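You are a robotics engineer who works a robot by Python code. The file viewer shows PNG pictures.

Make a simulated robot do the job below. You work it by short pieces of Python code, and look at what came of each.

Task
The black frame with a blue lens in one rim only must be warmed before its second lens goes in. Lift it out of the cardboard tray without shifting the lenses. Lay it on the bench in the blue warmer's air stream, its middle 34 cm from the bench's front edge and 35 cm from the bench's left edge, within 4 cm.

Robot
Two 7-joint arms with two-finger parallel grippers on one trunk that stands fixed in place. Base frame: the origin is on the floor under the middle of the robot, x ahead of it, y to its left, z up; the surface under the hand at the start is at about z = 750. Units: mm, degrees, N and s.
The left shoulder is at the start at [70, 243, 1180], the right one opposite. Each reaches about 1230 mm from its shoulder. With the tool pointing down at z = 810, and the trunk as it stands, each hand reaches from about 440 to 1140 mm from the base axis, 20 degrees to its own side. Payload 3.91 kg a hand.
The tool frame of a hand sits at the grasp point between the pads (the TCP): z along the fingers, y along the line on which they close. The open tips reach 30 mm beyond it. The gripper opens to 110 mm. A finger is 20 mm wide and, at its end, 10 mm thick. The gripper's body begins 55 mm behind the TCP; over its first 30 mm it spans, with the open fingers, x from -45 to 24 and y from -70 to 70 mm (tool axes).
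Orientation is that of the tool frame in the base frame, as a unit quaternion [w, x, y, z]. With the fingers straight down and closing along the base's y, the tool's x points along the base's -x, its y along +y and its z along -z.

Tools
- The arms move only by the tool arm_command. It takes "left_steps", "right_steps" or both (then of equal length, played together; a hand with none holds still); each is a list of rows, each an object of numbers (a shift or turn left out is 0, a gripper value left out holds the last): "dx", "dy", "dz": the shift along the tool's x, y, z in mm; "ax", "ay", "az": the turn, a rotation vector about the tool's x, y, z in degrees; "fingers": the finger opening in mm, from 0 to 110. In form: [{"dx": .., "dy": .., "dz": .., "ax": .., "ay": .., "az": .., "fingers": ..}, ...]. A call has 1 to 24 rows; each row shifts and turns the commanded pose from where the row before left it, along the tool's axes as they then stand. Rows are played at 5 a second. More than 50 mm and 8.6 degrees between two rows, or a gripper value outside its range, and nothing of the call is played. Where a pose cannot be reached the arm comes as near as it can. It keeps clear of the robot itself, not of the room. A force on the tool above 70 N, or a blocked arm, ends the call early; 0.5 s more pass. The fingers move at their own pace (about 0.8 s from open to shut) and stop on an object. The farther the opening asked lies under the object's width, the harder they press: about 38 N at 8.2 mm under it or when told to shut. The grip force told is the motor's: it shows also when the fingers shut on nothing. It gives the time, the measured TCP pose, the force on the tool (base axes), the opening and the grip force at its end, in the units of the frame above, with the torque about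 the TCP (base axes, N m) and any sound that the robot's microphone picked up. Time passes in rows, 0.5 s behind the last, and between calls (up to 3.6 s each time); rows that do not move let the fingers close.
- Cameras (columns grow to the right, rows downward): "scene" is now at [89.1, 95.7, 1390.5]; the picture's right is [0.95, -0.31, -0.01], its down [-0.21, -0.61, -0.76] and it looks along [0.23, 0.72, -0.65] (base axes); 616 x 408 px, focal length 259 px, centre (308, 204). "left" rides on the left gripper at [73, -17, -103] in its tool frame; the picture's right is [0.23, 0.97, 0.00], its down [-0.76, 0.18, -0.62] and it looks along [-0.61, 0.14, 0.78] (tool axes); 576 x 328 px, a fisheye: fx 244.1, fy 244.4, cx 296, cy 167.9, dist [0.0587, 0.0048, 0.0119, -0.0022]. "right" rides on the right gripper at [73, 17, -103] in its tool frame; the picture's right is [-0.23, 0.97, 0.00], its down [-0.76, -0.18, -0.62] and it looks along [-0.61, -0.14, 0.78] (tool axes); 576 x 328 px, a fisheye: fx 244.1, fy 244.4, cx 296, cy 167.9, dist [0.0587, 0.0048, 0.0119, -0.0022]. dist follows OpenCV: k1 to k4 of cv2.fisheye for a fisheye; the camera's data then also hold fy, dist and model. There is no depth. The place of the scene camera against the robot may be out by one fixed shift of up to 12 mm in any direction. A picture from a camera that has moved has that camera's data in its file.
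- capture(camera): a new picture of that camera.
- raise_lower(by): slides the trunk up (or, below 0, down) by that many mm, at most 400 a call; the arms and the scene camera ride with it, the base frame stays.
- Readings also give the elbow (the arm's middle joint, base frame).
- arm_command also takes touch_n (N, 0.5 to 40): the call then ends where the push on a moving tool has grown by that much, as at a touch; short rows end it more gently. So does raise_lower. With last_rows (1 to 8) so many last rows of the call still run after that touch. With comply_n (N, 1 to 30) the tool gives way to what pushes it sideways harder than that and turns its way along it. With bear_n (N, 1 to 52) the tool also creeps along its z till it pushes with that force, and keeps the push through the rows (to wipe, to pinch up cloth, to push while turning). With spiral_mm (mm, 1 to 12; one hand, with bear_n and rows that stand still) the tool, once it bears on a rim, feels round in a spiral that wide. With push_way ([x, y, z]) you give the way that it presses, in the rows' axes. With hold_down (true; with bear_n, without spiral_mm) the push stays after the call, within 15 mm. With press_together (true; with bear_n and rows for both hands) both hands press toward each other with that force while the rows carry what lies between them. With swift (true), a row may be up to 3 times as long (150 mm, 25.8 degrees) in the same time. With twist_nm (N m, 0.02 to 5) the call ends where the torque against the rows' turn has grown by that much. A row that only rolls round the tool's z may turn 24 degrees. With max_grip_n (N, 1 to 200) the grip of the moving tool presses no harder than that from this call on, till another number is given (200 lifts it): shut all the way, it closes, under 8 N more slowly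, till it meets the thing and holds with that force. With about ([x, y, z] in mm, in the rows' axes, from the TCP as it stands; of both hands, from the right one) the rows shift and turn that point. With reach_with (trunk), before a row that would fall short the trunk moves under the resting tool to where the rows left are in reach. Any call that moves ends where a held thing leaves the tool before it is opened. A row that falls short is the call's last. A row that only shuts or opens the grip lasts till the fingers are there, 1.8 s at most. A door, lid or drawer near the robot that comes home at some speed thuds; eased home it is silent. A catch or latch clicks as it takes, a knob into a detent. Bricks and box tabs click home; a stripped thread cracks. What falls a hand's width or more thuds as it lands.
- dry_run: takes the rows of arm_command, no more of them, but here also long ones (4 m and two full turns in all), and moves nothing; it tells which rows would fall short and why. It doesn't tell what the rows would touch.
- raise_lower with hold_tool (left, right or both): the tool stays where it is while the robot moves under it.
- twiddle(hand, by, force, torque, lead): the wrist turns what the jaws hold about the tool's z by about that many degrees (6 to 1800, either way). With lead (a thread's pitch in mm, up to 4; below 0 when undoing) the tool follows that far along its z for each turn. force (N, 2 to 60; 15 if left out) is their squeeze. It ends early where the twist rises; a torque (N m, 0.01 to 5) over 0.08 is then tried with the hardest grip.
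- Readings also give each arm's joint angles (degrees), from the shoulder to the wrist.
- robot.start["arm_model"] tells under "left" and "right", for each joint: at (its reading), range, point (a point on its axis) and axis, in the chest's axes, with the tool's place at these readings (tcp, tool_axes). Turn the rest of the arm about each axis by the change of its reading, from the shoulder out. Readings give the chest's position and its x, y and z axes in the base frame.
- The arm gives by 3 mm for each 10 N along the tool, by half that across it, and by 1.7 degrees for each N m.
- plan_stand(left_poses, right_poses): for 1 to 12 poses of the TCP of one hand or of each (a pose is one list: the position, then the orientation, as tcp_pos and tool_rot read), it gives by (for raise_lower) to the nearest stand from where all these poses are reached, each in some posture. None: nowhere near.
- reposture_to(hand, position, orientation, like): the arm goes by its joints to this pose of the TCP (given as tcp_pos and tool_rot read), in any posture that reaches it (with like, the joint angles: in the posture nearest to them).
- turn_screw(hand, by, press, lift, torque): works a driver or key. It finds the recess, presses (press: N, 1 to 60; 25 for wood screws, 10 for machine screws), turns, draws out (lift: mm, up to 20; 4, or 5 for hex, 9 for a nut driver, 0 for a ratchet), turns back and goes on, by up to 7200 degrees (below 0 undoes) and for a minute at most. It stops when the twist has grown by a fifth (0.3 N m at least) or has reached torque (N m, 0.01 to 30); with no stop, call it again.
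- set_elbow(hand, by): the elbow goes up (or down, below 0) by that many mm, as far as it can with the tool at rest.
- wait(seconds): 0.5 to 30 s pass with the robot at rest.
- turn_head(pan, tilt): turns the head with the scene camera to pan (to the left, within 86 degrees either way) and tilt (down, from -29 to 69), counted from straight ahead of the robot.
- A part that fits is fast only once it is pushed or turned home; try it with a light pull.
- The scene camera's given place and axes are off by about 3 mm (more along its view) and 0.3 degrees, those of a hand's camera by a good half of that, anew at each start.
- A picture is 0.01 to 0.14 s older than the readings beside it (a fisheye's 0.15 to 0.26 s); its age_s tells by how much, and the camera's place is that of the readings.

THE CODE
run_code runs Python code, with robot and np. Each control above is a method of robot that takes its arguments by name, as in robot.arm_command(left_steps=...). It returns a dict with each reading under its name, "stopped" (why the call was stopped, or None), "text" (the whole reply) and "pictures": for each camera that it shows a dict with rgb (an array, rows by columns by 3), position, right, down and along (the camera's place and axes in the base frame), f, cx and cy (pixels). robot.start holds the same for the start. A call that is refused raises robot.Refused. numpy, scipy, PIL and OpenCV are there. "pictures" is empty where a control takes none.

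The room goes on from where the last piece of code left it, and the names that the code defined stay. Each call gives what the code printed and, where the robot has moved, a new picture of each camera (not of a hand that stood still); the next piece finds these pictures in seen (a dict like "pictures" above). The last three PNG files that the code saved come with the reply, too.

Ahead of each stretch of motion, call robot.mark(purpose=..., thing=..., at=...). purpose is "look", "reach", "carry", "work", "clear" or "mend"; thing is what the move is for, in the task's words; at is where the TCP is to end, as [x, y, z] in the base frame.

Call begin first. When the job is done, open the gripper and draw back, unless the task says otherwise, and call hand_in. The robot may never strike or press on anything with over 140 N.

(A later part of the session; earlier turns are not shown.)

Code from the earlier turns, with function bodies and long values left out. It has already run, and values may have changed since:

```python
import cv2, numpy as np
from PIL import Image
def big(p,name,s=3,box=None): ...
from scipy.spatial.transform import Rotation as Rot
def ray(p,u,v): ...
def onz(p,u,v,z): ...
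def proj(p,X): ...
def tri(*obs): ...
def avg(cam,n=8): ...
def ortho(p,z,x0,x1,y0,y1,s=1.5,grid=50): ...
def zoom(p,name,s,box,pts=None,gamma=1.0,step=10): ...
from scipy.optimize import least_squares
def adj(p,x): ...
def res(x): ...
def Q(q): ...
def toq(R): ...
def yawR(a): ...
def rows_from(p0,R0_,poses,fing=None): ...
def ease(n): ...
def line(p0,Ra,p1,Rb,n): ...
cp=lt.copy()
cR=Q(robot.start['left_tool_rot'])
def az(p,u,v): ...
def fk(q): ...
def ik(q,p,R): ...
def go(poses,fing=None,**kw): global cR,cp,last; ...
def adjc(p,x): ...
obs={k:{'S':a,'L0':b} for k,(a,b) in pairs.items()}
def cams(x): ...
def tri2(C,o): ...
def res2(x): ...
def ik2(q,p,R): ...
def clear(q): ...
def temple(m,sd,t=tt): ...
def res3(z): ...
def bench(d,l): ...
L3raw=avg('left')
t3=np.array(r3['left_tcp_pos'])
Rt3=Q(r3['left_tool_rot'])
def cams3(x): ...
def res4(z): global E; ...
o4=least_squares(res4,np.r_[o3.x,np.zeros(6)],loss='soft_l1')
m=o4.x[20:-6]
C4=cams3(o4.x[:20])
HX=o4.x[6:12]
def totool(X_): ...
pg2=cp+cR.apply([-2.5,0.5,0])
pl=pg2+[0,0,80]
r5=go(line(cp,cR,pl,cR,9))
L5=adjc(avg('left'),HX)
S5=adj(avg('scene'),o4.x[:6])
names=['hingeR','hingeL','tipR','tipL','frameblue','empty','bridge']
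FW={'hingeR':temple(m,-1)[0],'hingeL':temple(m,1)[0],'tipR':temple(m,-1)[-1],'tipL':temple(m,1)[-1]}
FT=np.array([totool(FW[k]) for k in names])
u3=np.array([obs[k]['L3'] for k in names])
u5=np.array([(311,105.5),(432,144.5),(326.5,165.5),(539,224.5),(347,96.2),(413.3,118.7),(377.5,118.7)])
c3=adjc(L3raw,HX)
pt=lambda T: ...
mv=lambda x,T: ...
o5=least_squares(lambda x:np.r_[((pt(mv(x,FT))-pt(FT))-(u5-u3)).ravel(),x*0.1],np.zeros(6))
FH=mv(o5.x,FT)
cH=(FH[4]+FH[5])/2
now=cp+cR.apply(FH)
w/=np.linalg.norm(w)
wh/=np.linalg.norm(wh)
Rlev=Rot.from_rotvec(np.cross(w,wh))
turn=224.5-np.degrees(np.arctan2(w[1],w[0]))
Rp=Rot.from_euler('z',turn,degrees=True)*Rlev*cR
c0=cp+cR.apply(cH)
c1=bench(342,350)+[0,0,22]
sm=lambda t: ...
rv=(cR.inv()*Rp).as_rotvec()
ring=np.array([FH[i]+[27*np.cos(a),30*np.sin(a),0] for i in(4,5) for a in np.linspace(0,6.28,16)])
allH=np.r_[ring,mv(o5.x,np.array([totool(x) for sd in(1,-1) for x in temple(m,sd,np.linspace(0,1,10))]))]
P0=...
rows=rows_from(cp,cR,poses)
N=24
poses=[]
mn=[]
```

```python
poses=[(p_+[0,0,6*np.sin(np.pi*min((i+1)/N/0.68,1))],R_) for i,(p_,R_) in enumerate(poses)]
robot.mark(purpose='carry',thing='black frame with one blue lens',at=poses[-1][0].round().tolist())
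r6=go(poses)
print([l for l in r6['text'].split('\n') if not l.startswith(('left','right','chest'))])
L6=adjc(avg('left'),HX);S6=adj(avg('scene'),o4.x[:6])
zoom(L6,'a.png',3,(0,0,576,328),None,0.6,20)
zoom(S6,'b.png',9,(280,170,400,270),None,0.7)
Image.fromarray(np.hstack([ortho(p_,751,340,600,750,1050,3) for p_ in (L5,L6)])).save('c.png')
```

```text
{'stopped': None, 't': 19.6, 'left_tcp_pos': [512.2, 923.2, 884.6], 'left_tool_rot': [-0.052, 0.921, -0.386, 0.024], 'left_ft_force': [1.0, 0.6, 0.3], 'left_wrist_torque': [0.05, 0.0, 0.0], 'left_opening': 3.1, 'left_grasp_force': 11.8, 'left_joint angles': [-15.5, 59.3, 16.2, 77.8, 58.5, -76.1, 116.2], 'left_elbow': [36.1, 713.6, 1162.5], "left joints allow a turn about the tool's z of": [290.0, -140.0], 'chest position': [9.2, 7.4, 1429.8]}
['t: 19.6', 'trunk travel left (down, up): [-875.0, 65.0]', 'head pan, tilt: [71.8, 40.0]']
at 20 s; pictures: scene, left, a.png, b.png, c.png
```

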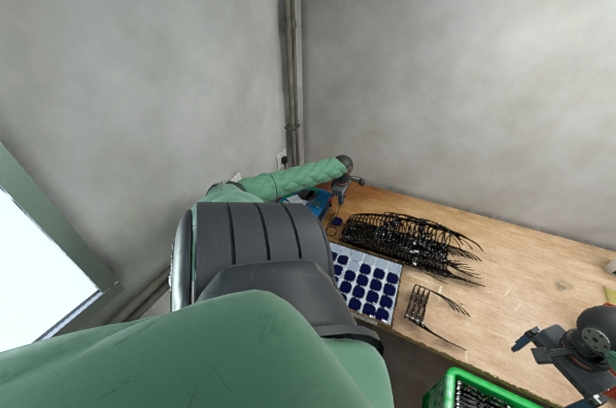

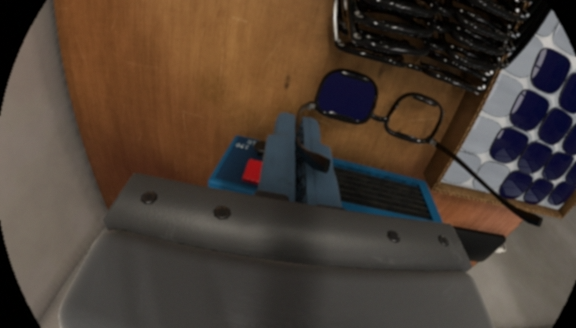

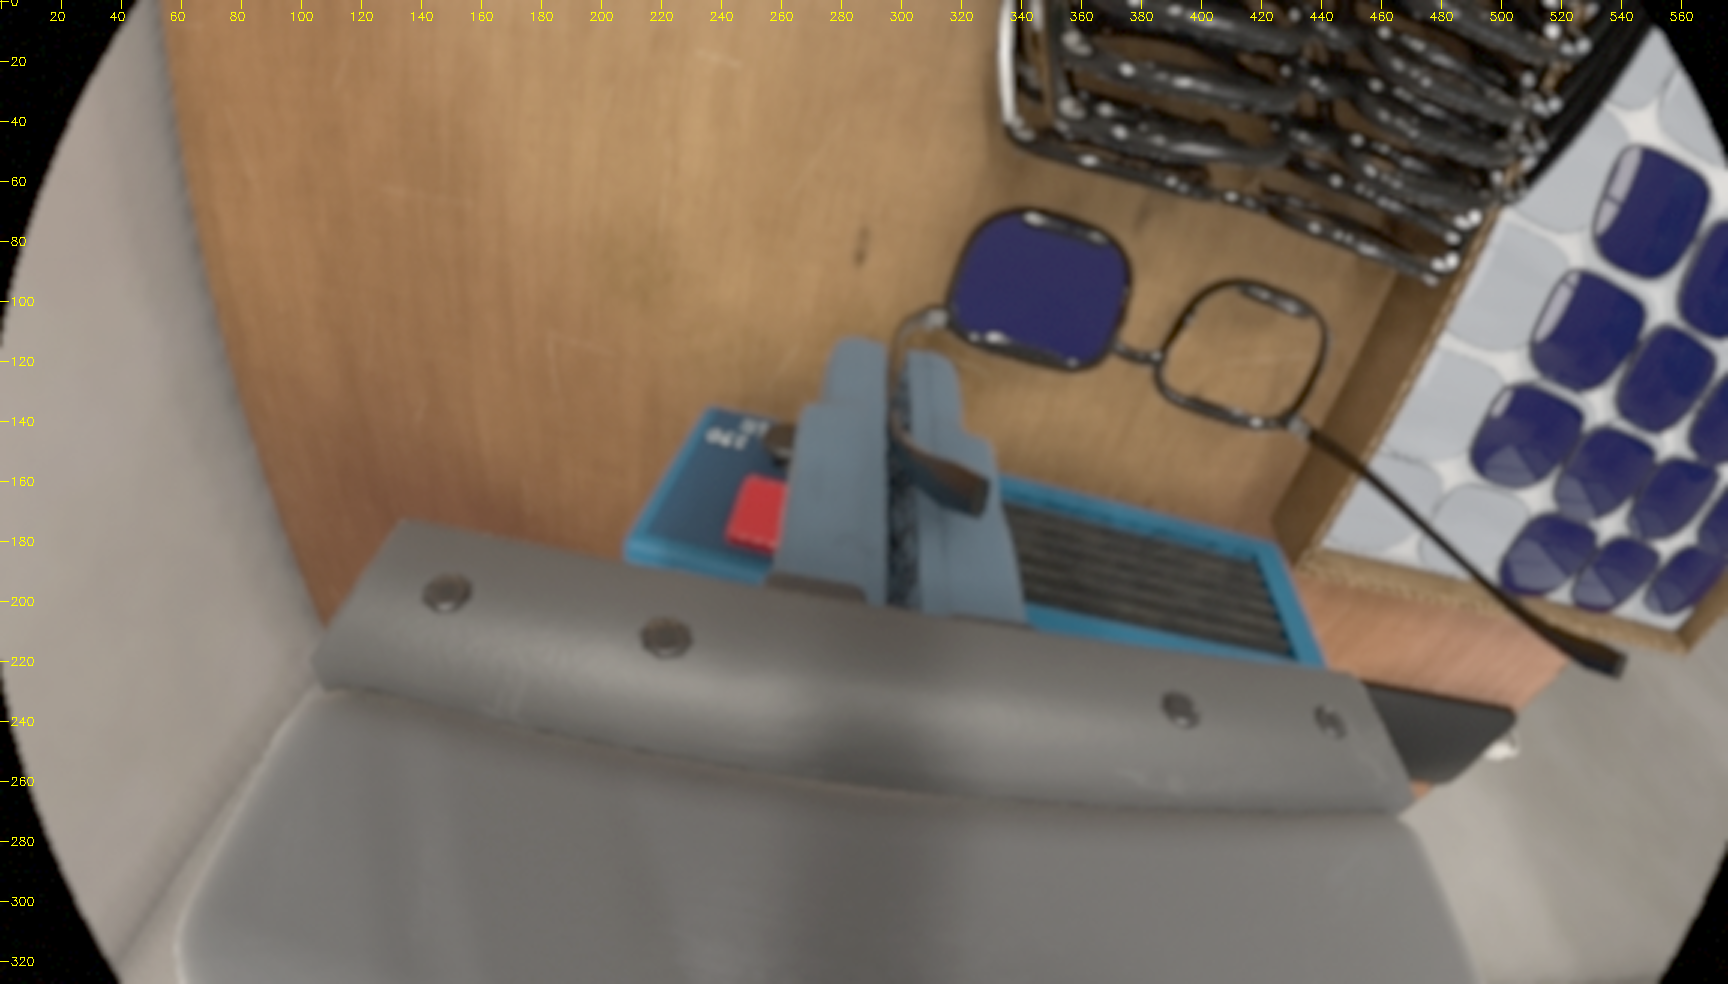

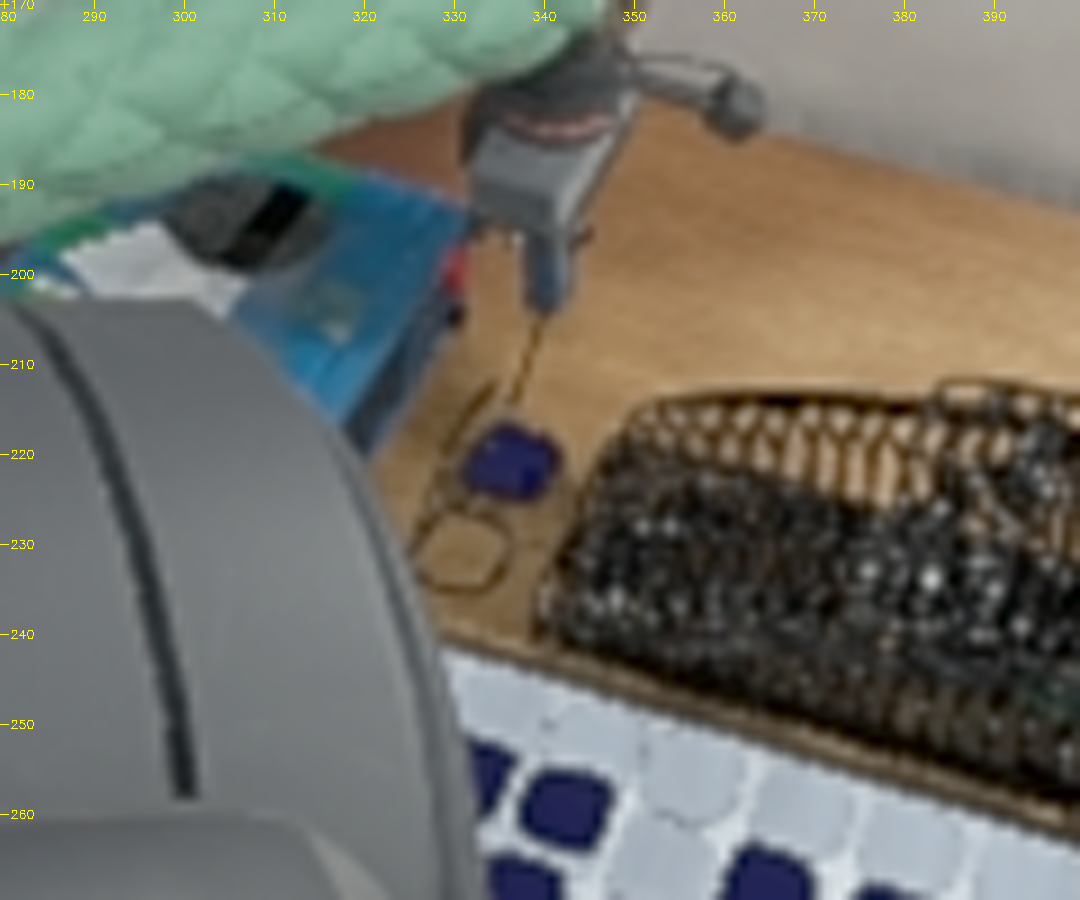

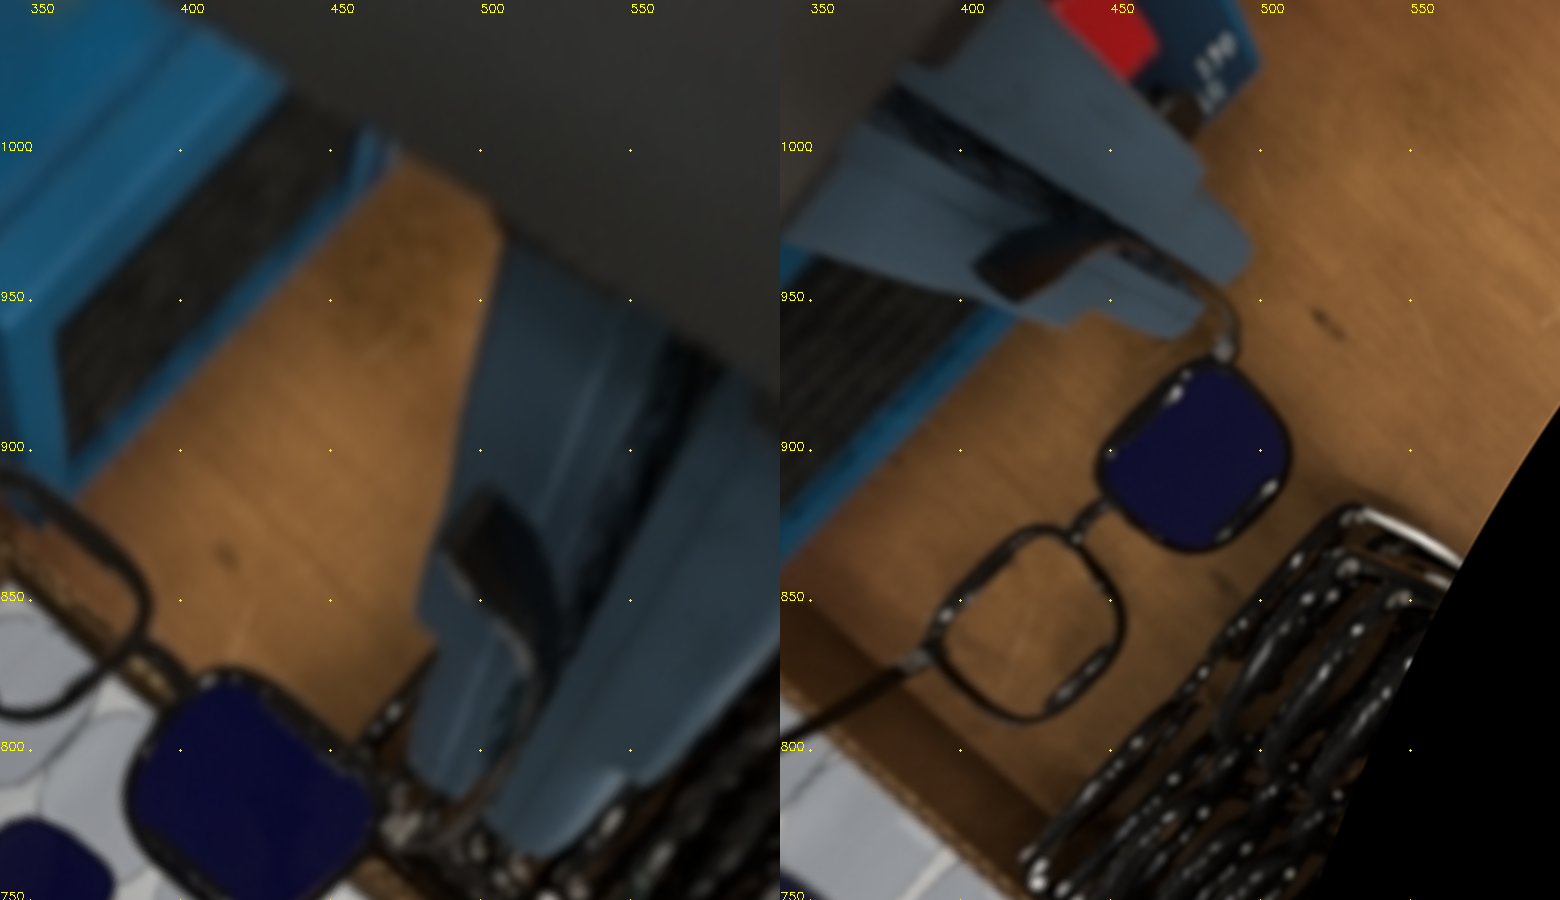

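```python
dz=np.cumsum([2,4,4,3,2,2,1.5,1,1,1,1,1,1])
robot.mark(purpose='carry',thing='black frame with one blue lens',at=(cp-[0,0,22]).round().tolist())
r7=go([(cp-[0,0,d_],cR) for d_ in dz],touch_n=2.0)
print([l for l in r7['text'].split('\n') if not l.startswith(('left','right','chest'))])
L7=adjc(avg('left'),HX)
zoom(L6,'a.png',5,(230,40,560,240),None,0.6)
zoom(L7,'b.png',5,(230,40,560,240),None,0.6)
print((np.array(r7['left_tcp_pos'])+Q(r7['left_tool_rot']).apply(FH)).round(1))
```

```text
{'stopped': None, 't': 22.8, 'left_tcp_pos': [512.7, 924.5, 859.2], 'left_tool_rot': [-0.051, 0.922, -0.383, 0.024], 'left_ft_force': [-0.2, -0.1, 0.2], 'left_wrist_torque': [-0.01, 0.01, -0.04], 'left_opening': 1.7, 'left_grasp_force': 12.2, 'left_joint angles': [-13.7, 58.1, 14.3, 75.6, 57.5, -74.8, 115.7], 'left_elbow': [37.9, 708.0, 1152.8], "left joints allow a turn about the tool's z of": [290.0, -140.0], 'chest position': [9.3, 7.3, 1429.8]}
['t: 22.8', 'trunk travel left (down, up): [-875.0, 65.0]', 'head pan, tilt: [71.8, 40.0]']
[[498.8 930.6 751. ]
 [404.1 837.1 751.4]
 [522.2 901.1 894.8]
 [433.8 813.8 895.2]
 [490.  897.3 751.1]
 [438.2 847.4 748.7]
 [455.  880.7 748.7]]
at 23 s; pictures: scene, left, a.png, b.png
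```

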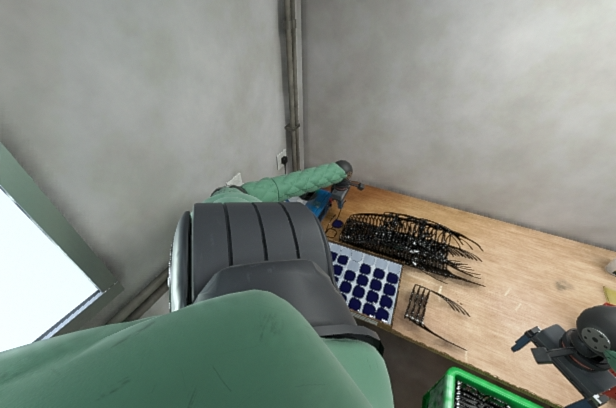

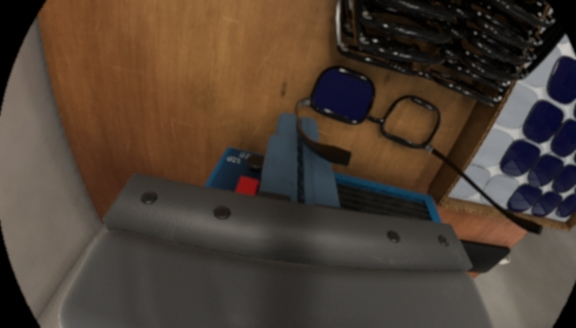

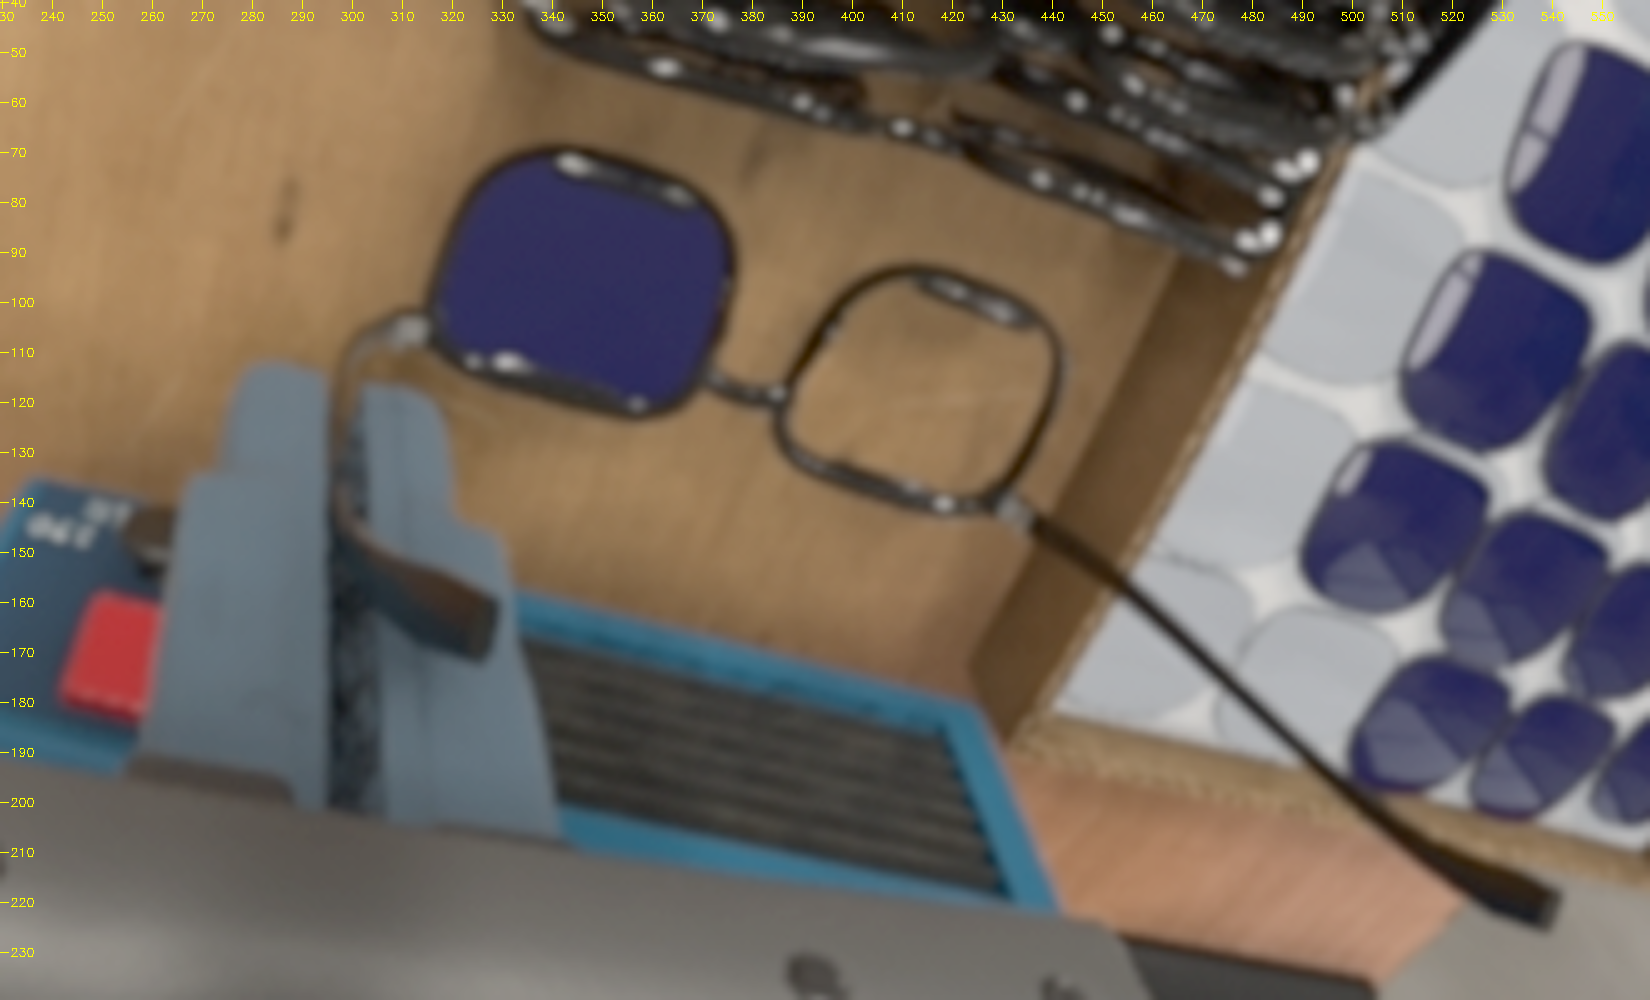

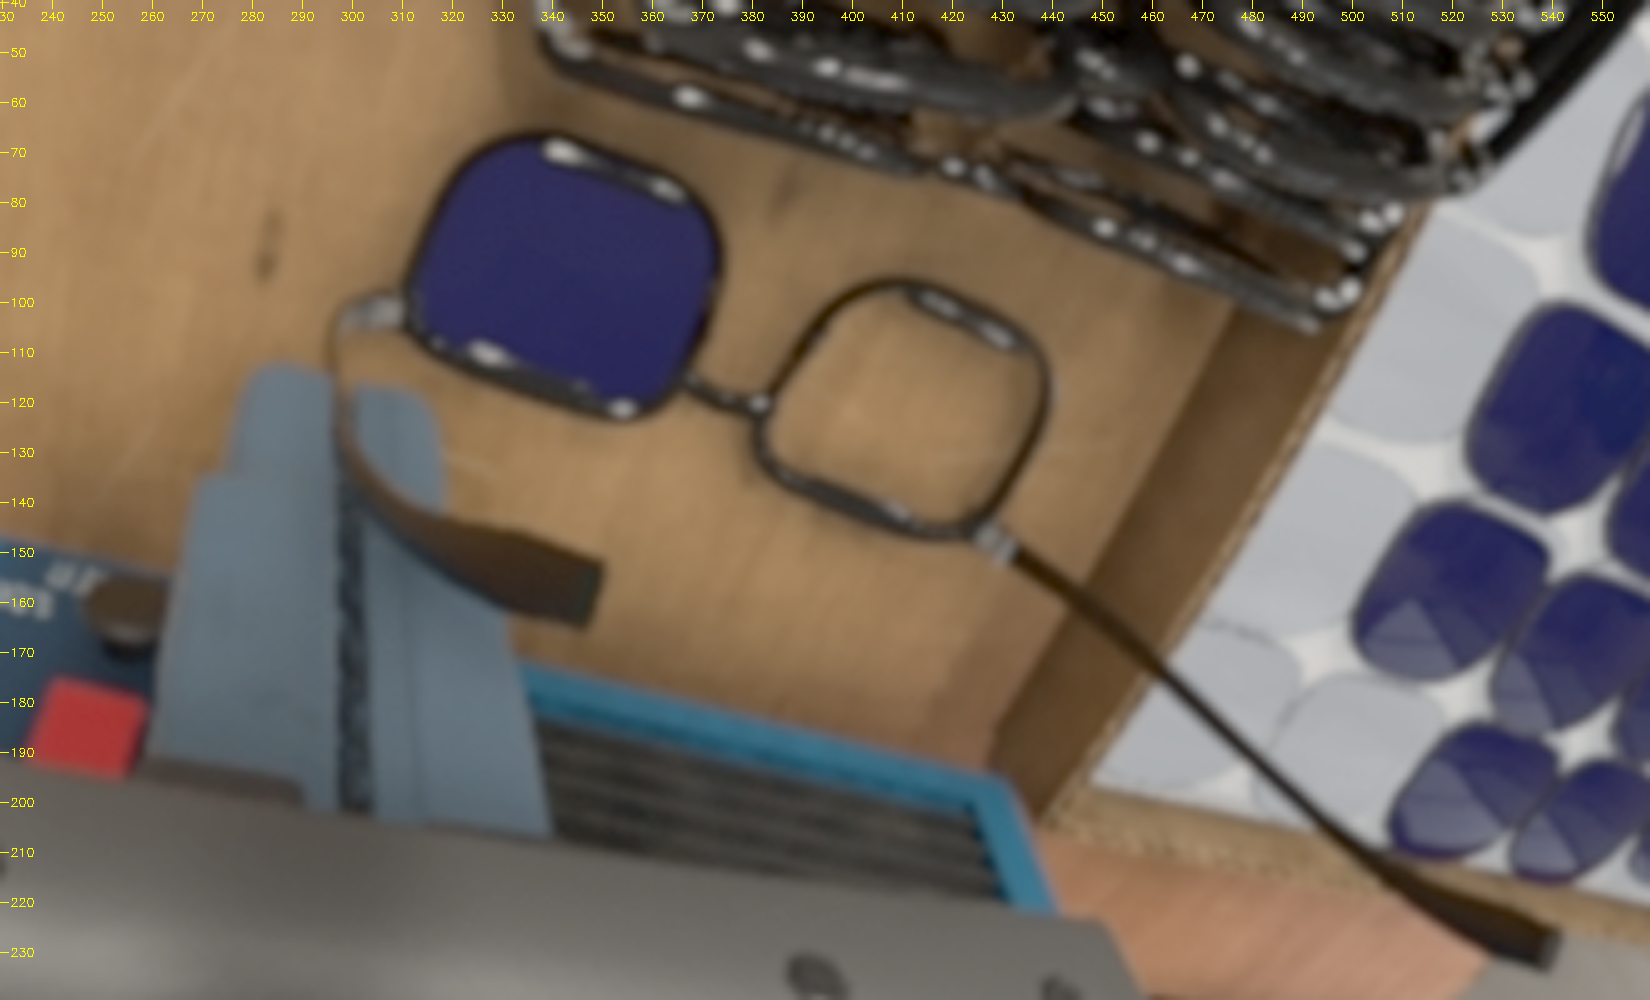

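```python
u7=np.array([(306,102),(429,149),(348,158.5),(540,229.5),(342.3,95),(410,121.5),(374,119)]);idx=[0,1,3,4,5,6]
o7=least_squares(lambda x:np.r_[((pt(mv(x,FT))-pt(FT))-(u7-u3))[idx].ravel(),x*0.02],np.zeros(6));print(o7.x.round(2),o7.fun.round(1))
W7=np.array(r7['left_tcp_pos'])+Q(r7['left_tool_rot']).apply(mv(o7.x,FT));print(W7.round(1))
print('tipR predicted if rigid',pt(mv(o7.x,FT))[2]-pt(FT)[2]+u3[2])
print('bench spot',tri((L7,283.5,89),(C4['L1'],304,182.5),(C4['L0'],436,133)))
S7=adj(avg('scene'),o4.x[:6]);zoom(S7,'a.png',12,(300,180,380,255),None,0.7)
```

```text
[ 9.44 -8.9  -4.94 -1.63 -1.49  2.91] [ 0.3 -0.1  0.2 -0.7  0.   0.   0.2 -0.6  0.4  0.4 -1.1  1.   0.2 -0.2
 -0.1 -0.  -0.   0.1]
[[505.1 932.  755.2]
 [406.1 843.2 758.7]
 [532.3 900.7 898. ]
 [439.9 817.7 901.2]
 [494.7 899.2 755.5]
 [440.5 851.9 754.8]
 [458.9 884.3 754.3]]
tipR predicted if rigid [313.21667899 148.36901126]
bench spot (array([523. , 942.1, 748.2]), [array([ 0. , -0.2]), array([-0. , -0.3]), array([0.3, 0.1])])
at 23 s; pictures: a.png
```

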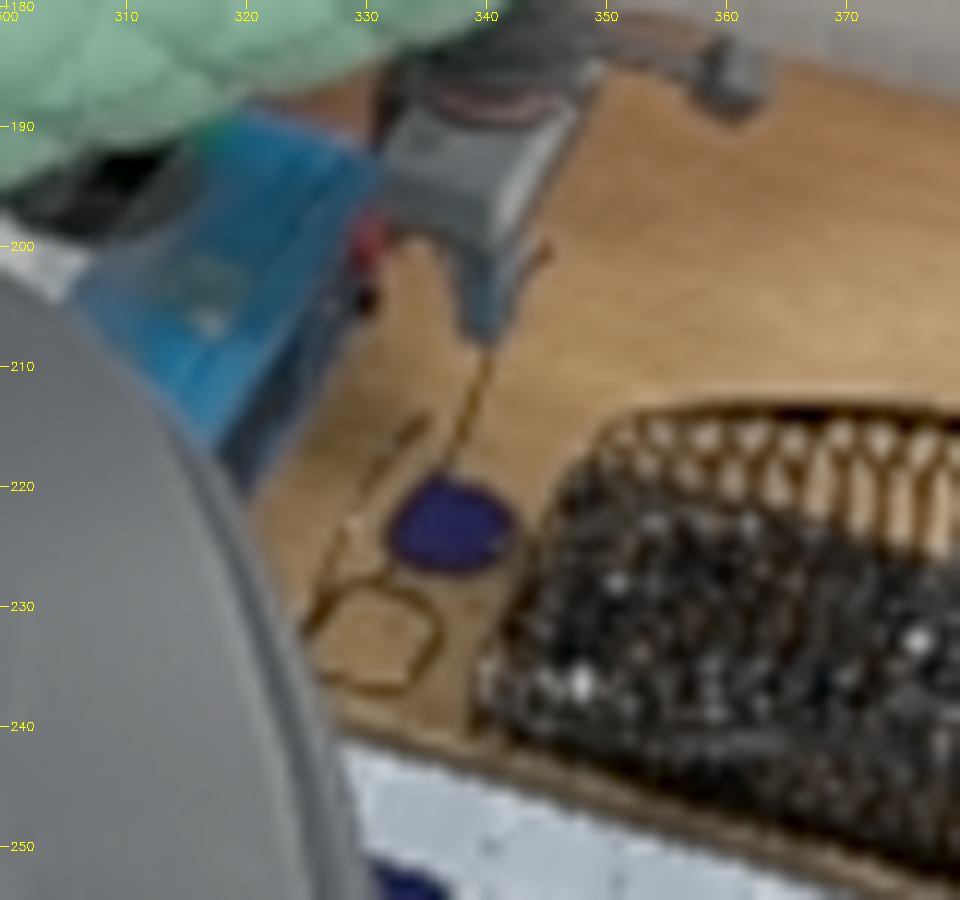

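```python
robot.mark(purpose='clear',thing='black frame with one blue lens',at=cp.round().tolist())
r8=go([(cp,cR)]*4,[6,13,24,38])
print([l for l in r8['text'].split('\n') if not l.startswith(('left','right','chest'))])
L8=adjc(avg('left'),HX)
zoom(L8,'b.png',5,(230,40,560,240),None,0.6)
```

```text
{'stopped': None, 't': 24.3, 'left_tcp_pos': [512.6, 924.2, 859.3], 'left_tool_rot': [-0.052, 0.922, -0.383, 0.022], 'left_ft_force': [0.4, -0.4, 0.9], 'left_mean force': [0.06, 0.04, 0.02], 'left_wrist_torque': [0.02, 0.01, 0.0], 'left_opening': 37.7, 'left_grasp_force': 0.1, 'left_joint angles': [-13.7, 58.1, 14.2, 75.8, 57.3, -74.8, 115.8], 'left_elbow': [40.7, 708.2, 1150.3], "left joints allow a turn about the tool's z of": [290.0, -140.0], 'chest position': [9.3, 7.4, 1429.8]}
['t: 24.3', 'trunk travel left (down, up): [-875.0, 65.0]', 'head pan, tilt: [71.8, 40.0]']
at 24 s; pictures: scene, left, b.png
```

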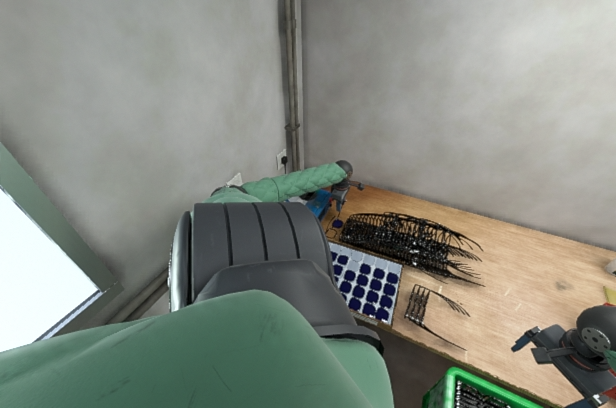

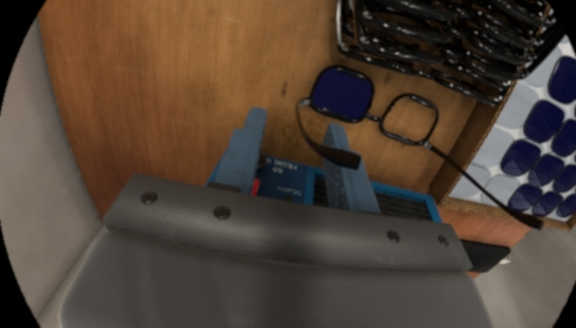

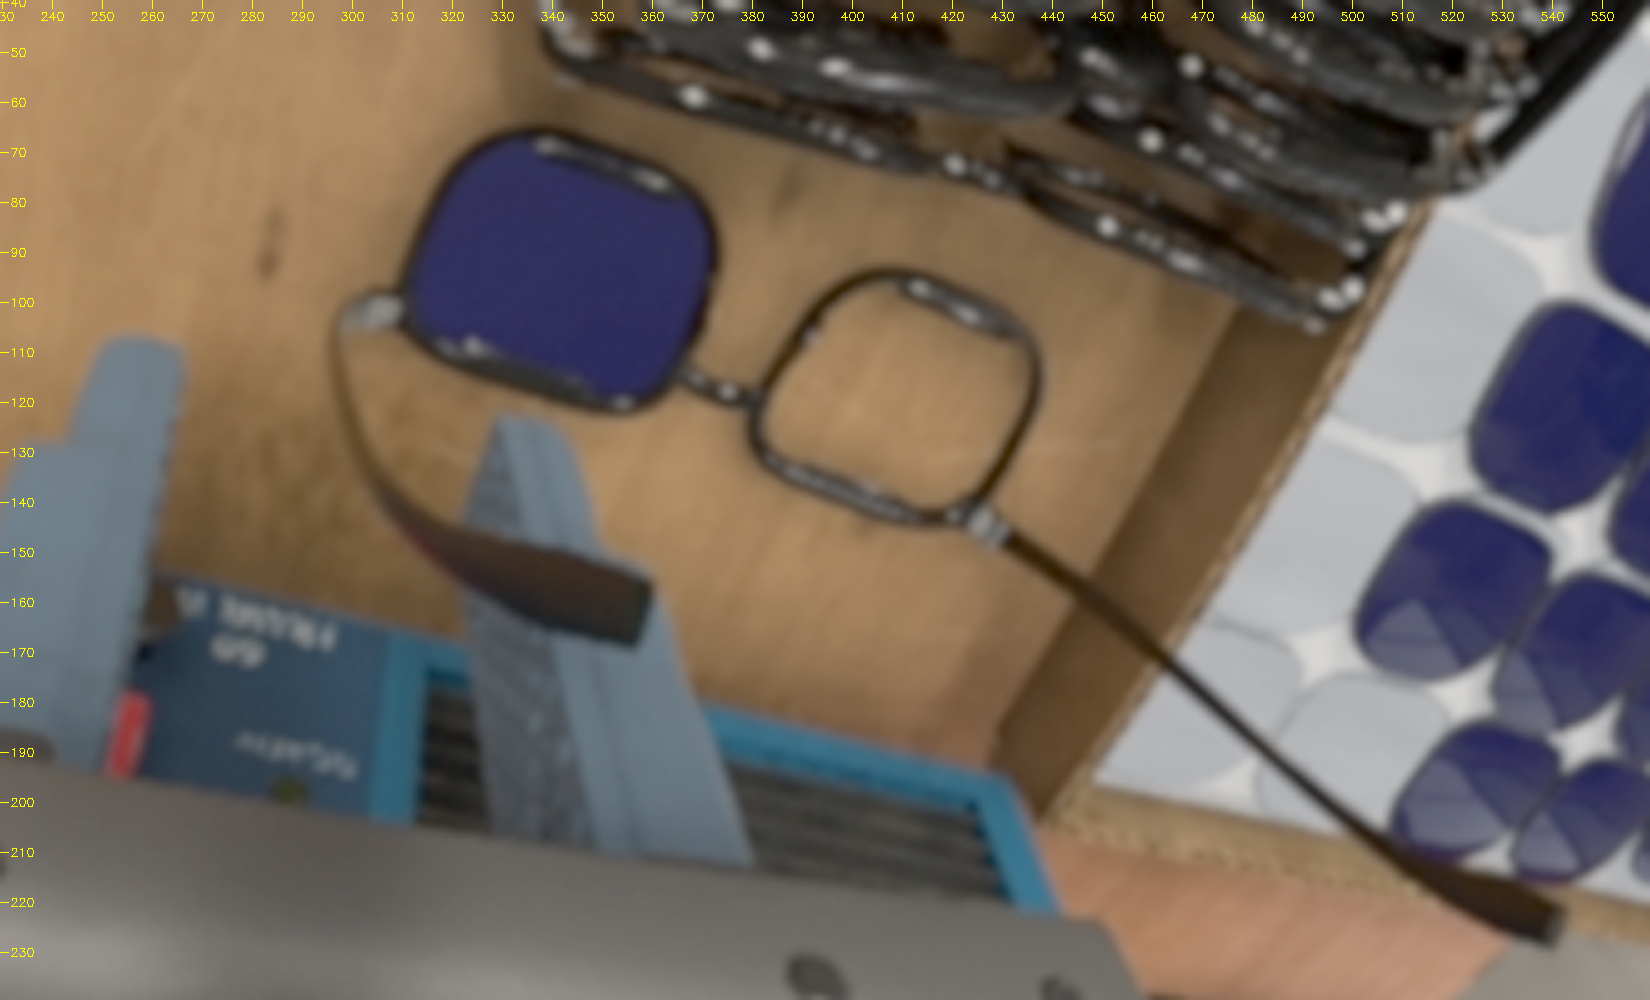

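```python
pe=cp+cR.apply([0,0,-160])
robot.mark(purpose='clear',thing='black frame with one blue lens',at=pe.round().tolist())
r9=go(line(cp,cR,pe,cR,10),np.linspace(46,110,10))
print([l for l in r9['text'].split('\n') if not l.startswith(('left','right','chest'))])
L9=adjc(avg('left'),HX);S9=adj(avg('scene'),o4.x[:6])
tg=bench(340,350)+[0,0,3]
zoom(L9,'a.png',3,(0,0,576,328),[tg],0.6,20)
zoom(S9,'b.png',9,(280,170,420,300),[tg],0.7)
Image.fromarray(np.hstack([ortho(p_,772,250,560,600,950,2.8) for p_ in (C4['L1'],L9)])).save('c.png')
a=onz(L8,341.5,94,754);b=onz(L8,408.5,119,754);c=(a+b)/2
print(c,'from front',(c[0]+c[1]-853)/2**.5,'from left',(904-c[1]+c[0])/2**.5)
```

```text
{'stopped': None, 't': 26.8, 'left_tcp_pos': [498.5, 911.0, 1019.9], 'left_tool_rot': [-0.053, 0.922, -0.384, 0.021], 'left_ft_force': [-0.1, 0.4, -0.6], 'left_wrist_torque': [-0.02, -0.02, -0.01], 'left_opening': 109.9, 'left_grasp_force': 0.1, 'left_joint angles': [-24.9, 62.6, 31.3, 89.2, 61.7, -86.9, 120.3], 'left_elbow': [2.4, 731.2, 1204.0], "left joints allow a turn about the tool's z of": [290.0, -140.0], 'chest position': [8.6, 7.8, 1428.9]}
['t: 26.8', 'trunk travel left (down, up): [-875.0, 65.0]', 'head pan, tilt: [71.8, 40.0]']
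[468.29094678 874.04157942 754.        ] from front 346.0103475346287 from left 352.31550638073617
at 27 s; pictures: scene, left, a.png, b.png, c.png
```

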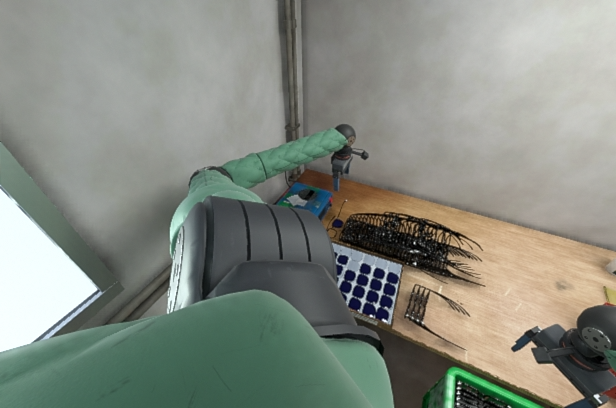

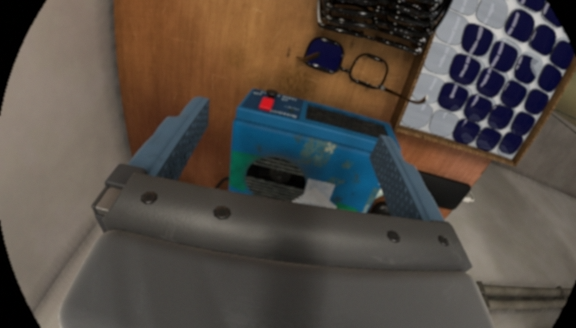

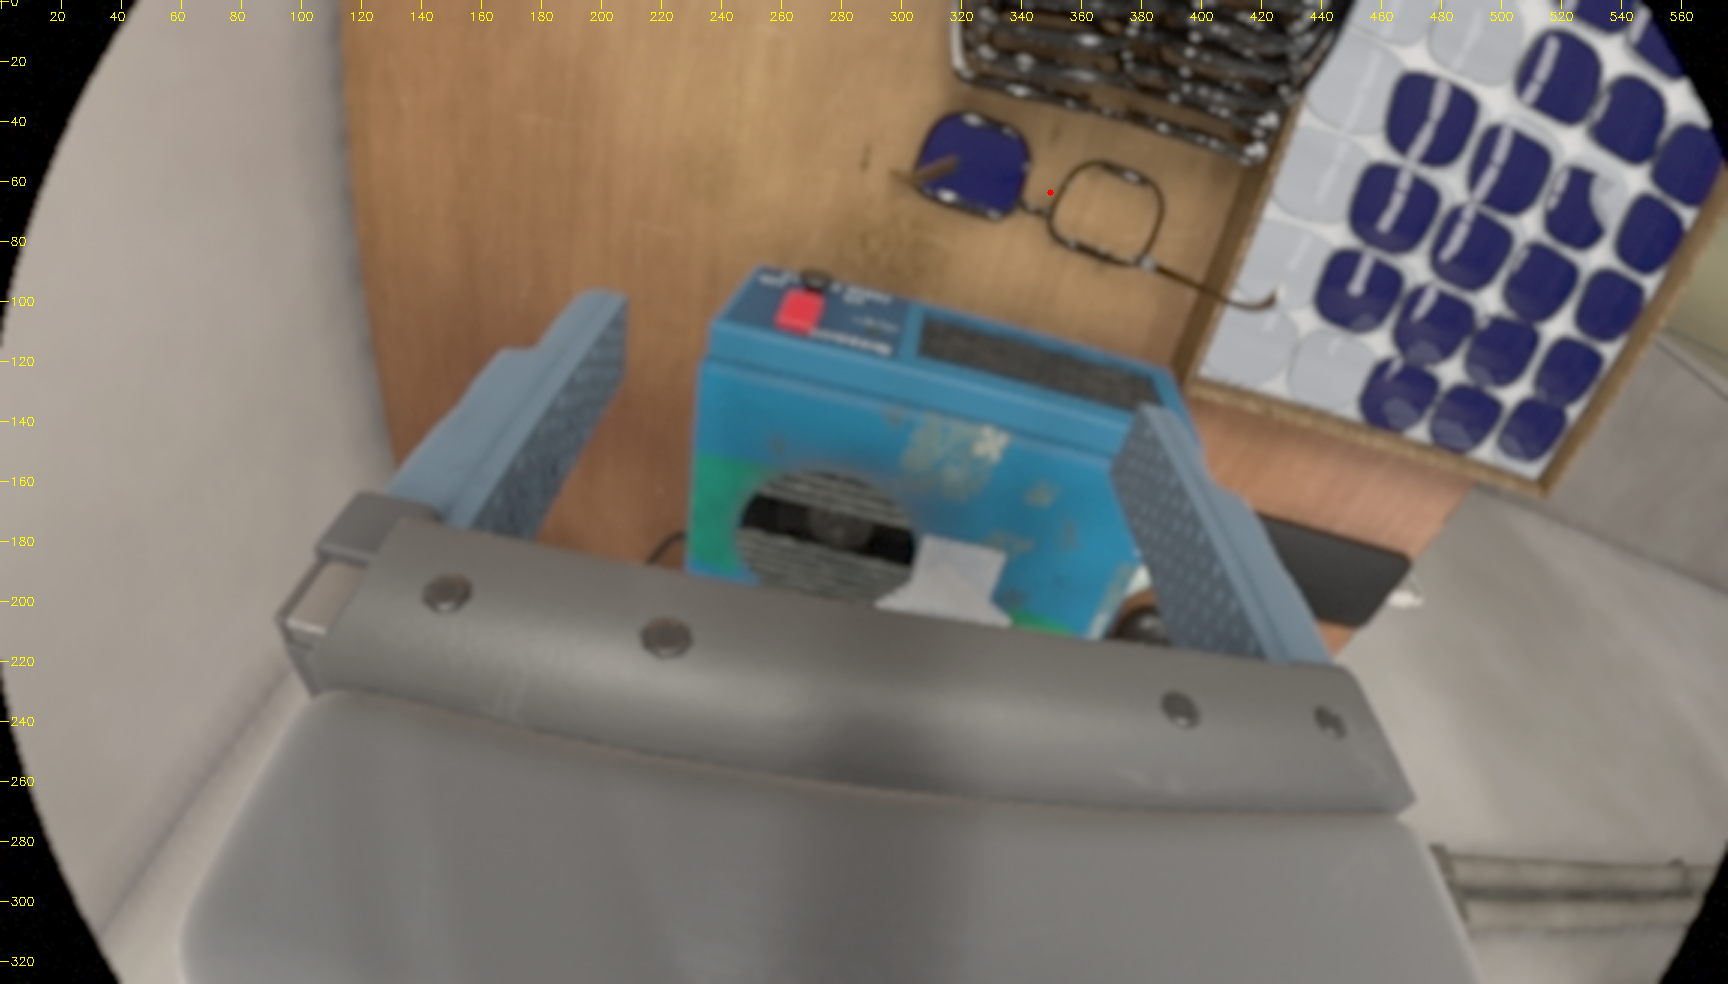

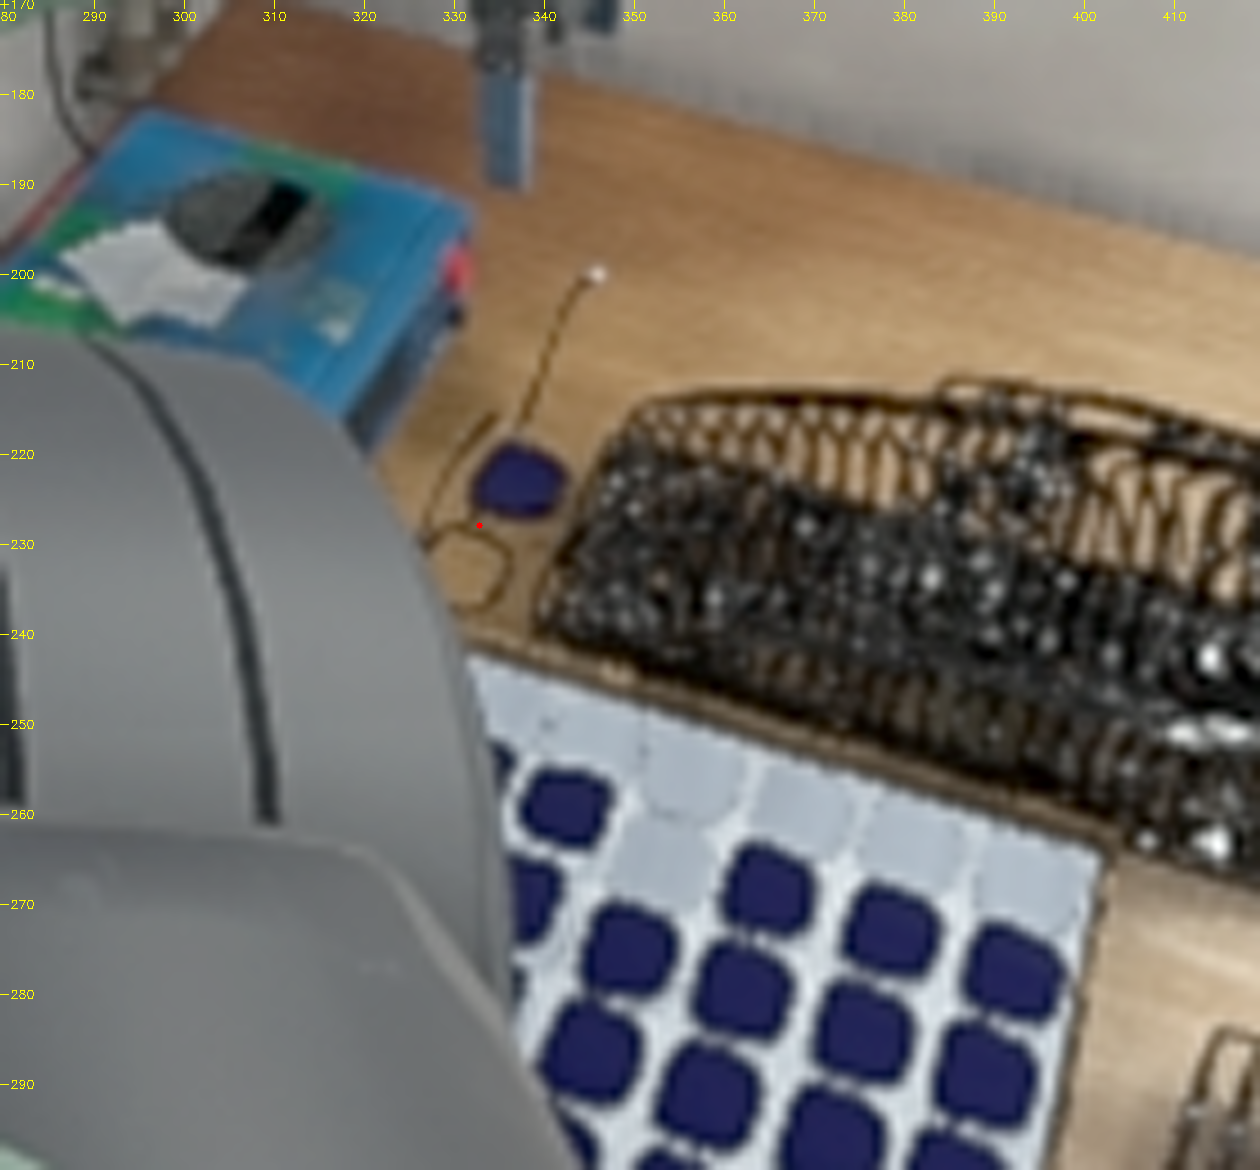

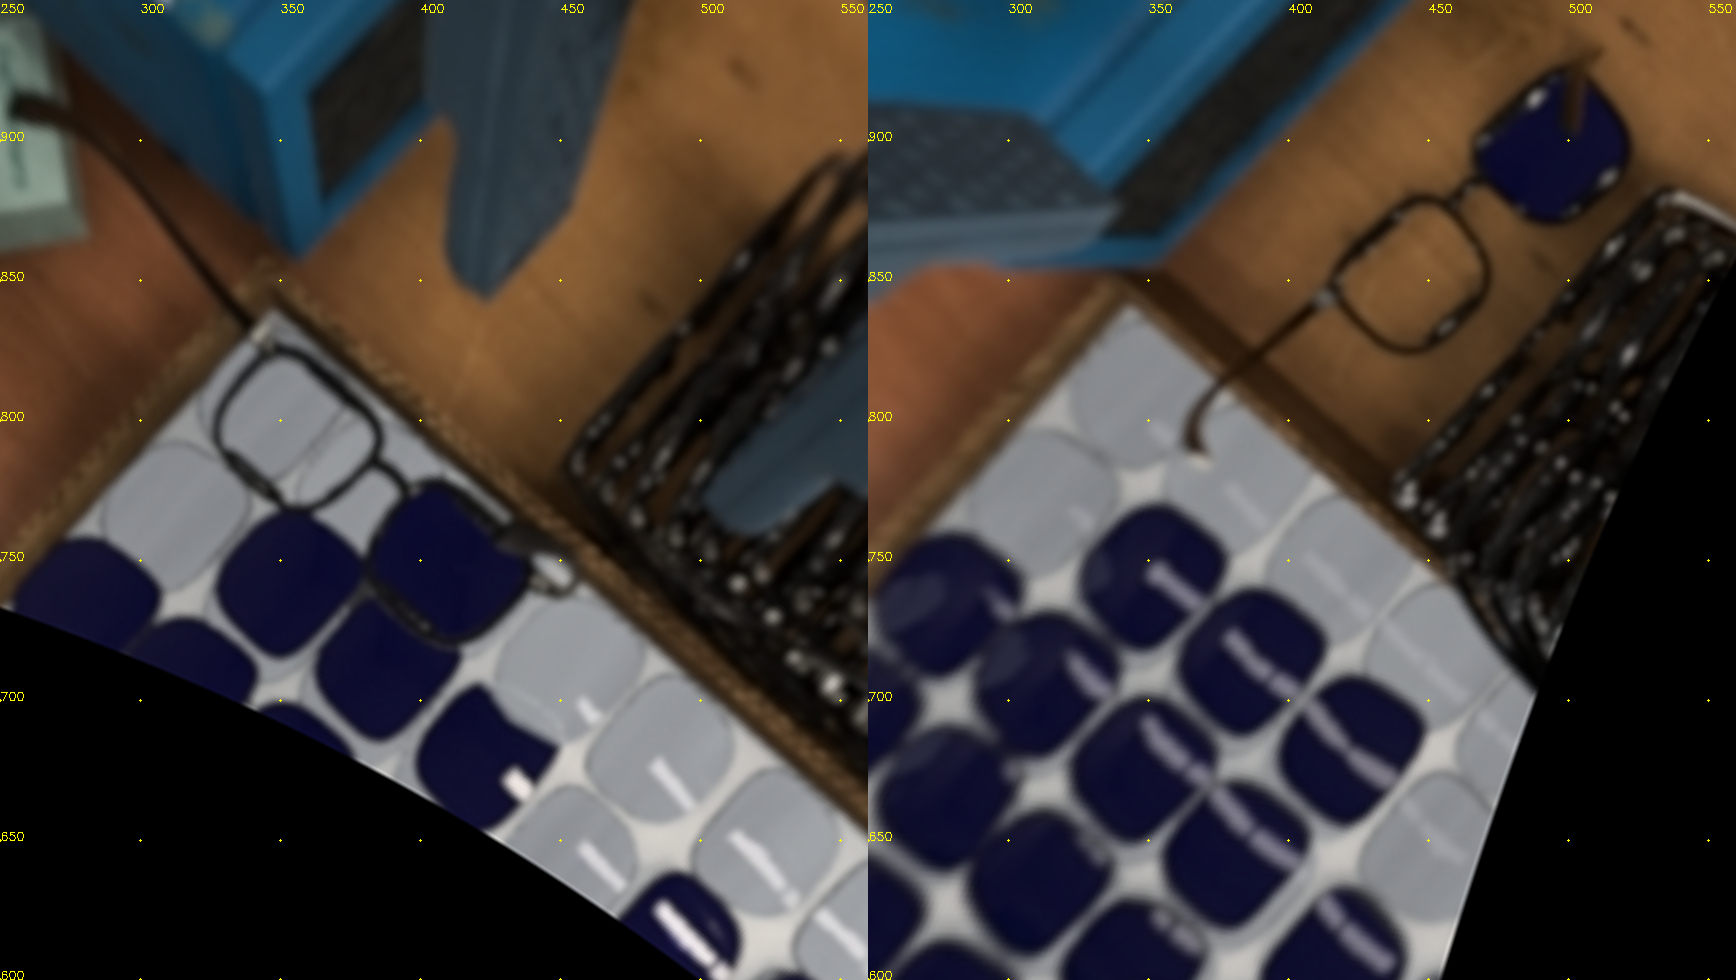

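Request:
hand_in()

```text
Handed in.
```

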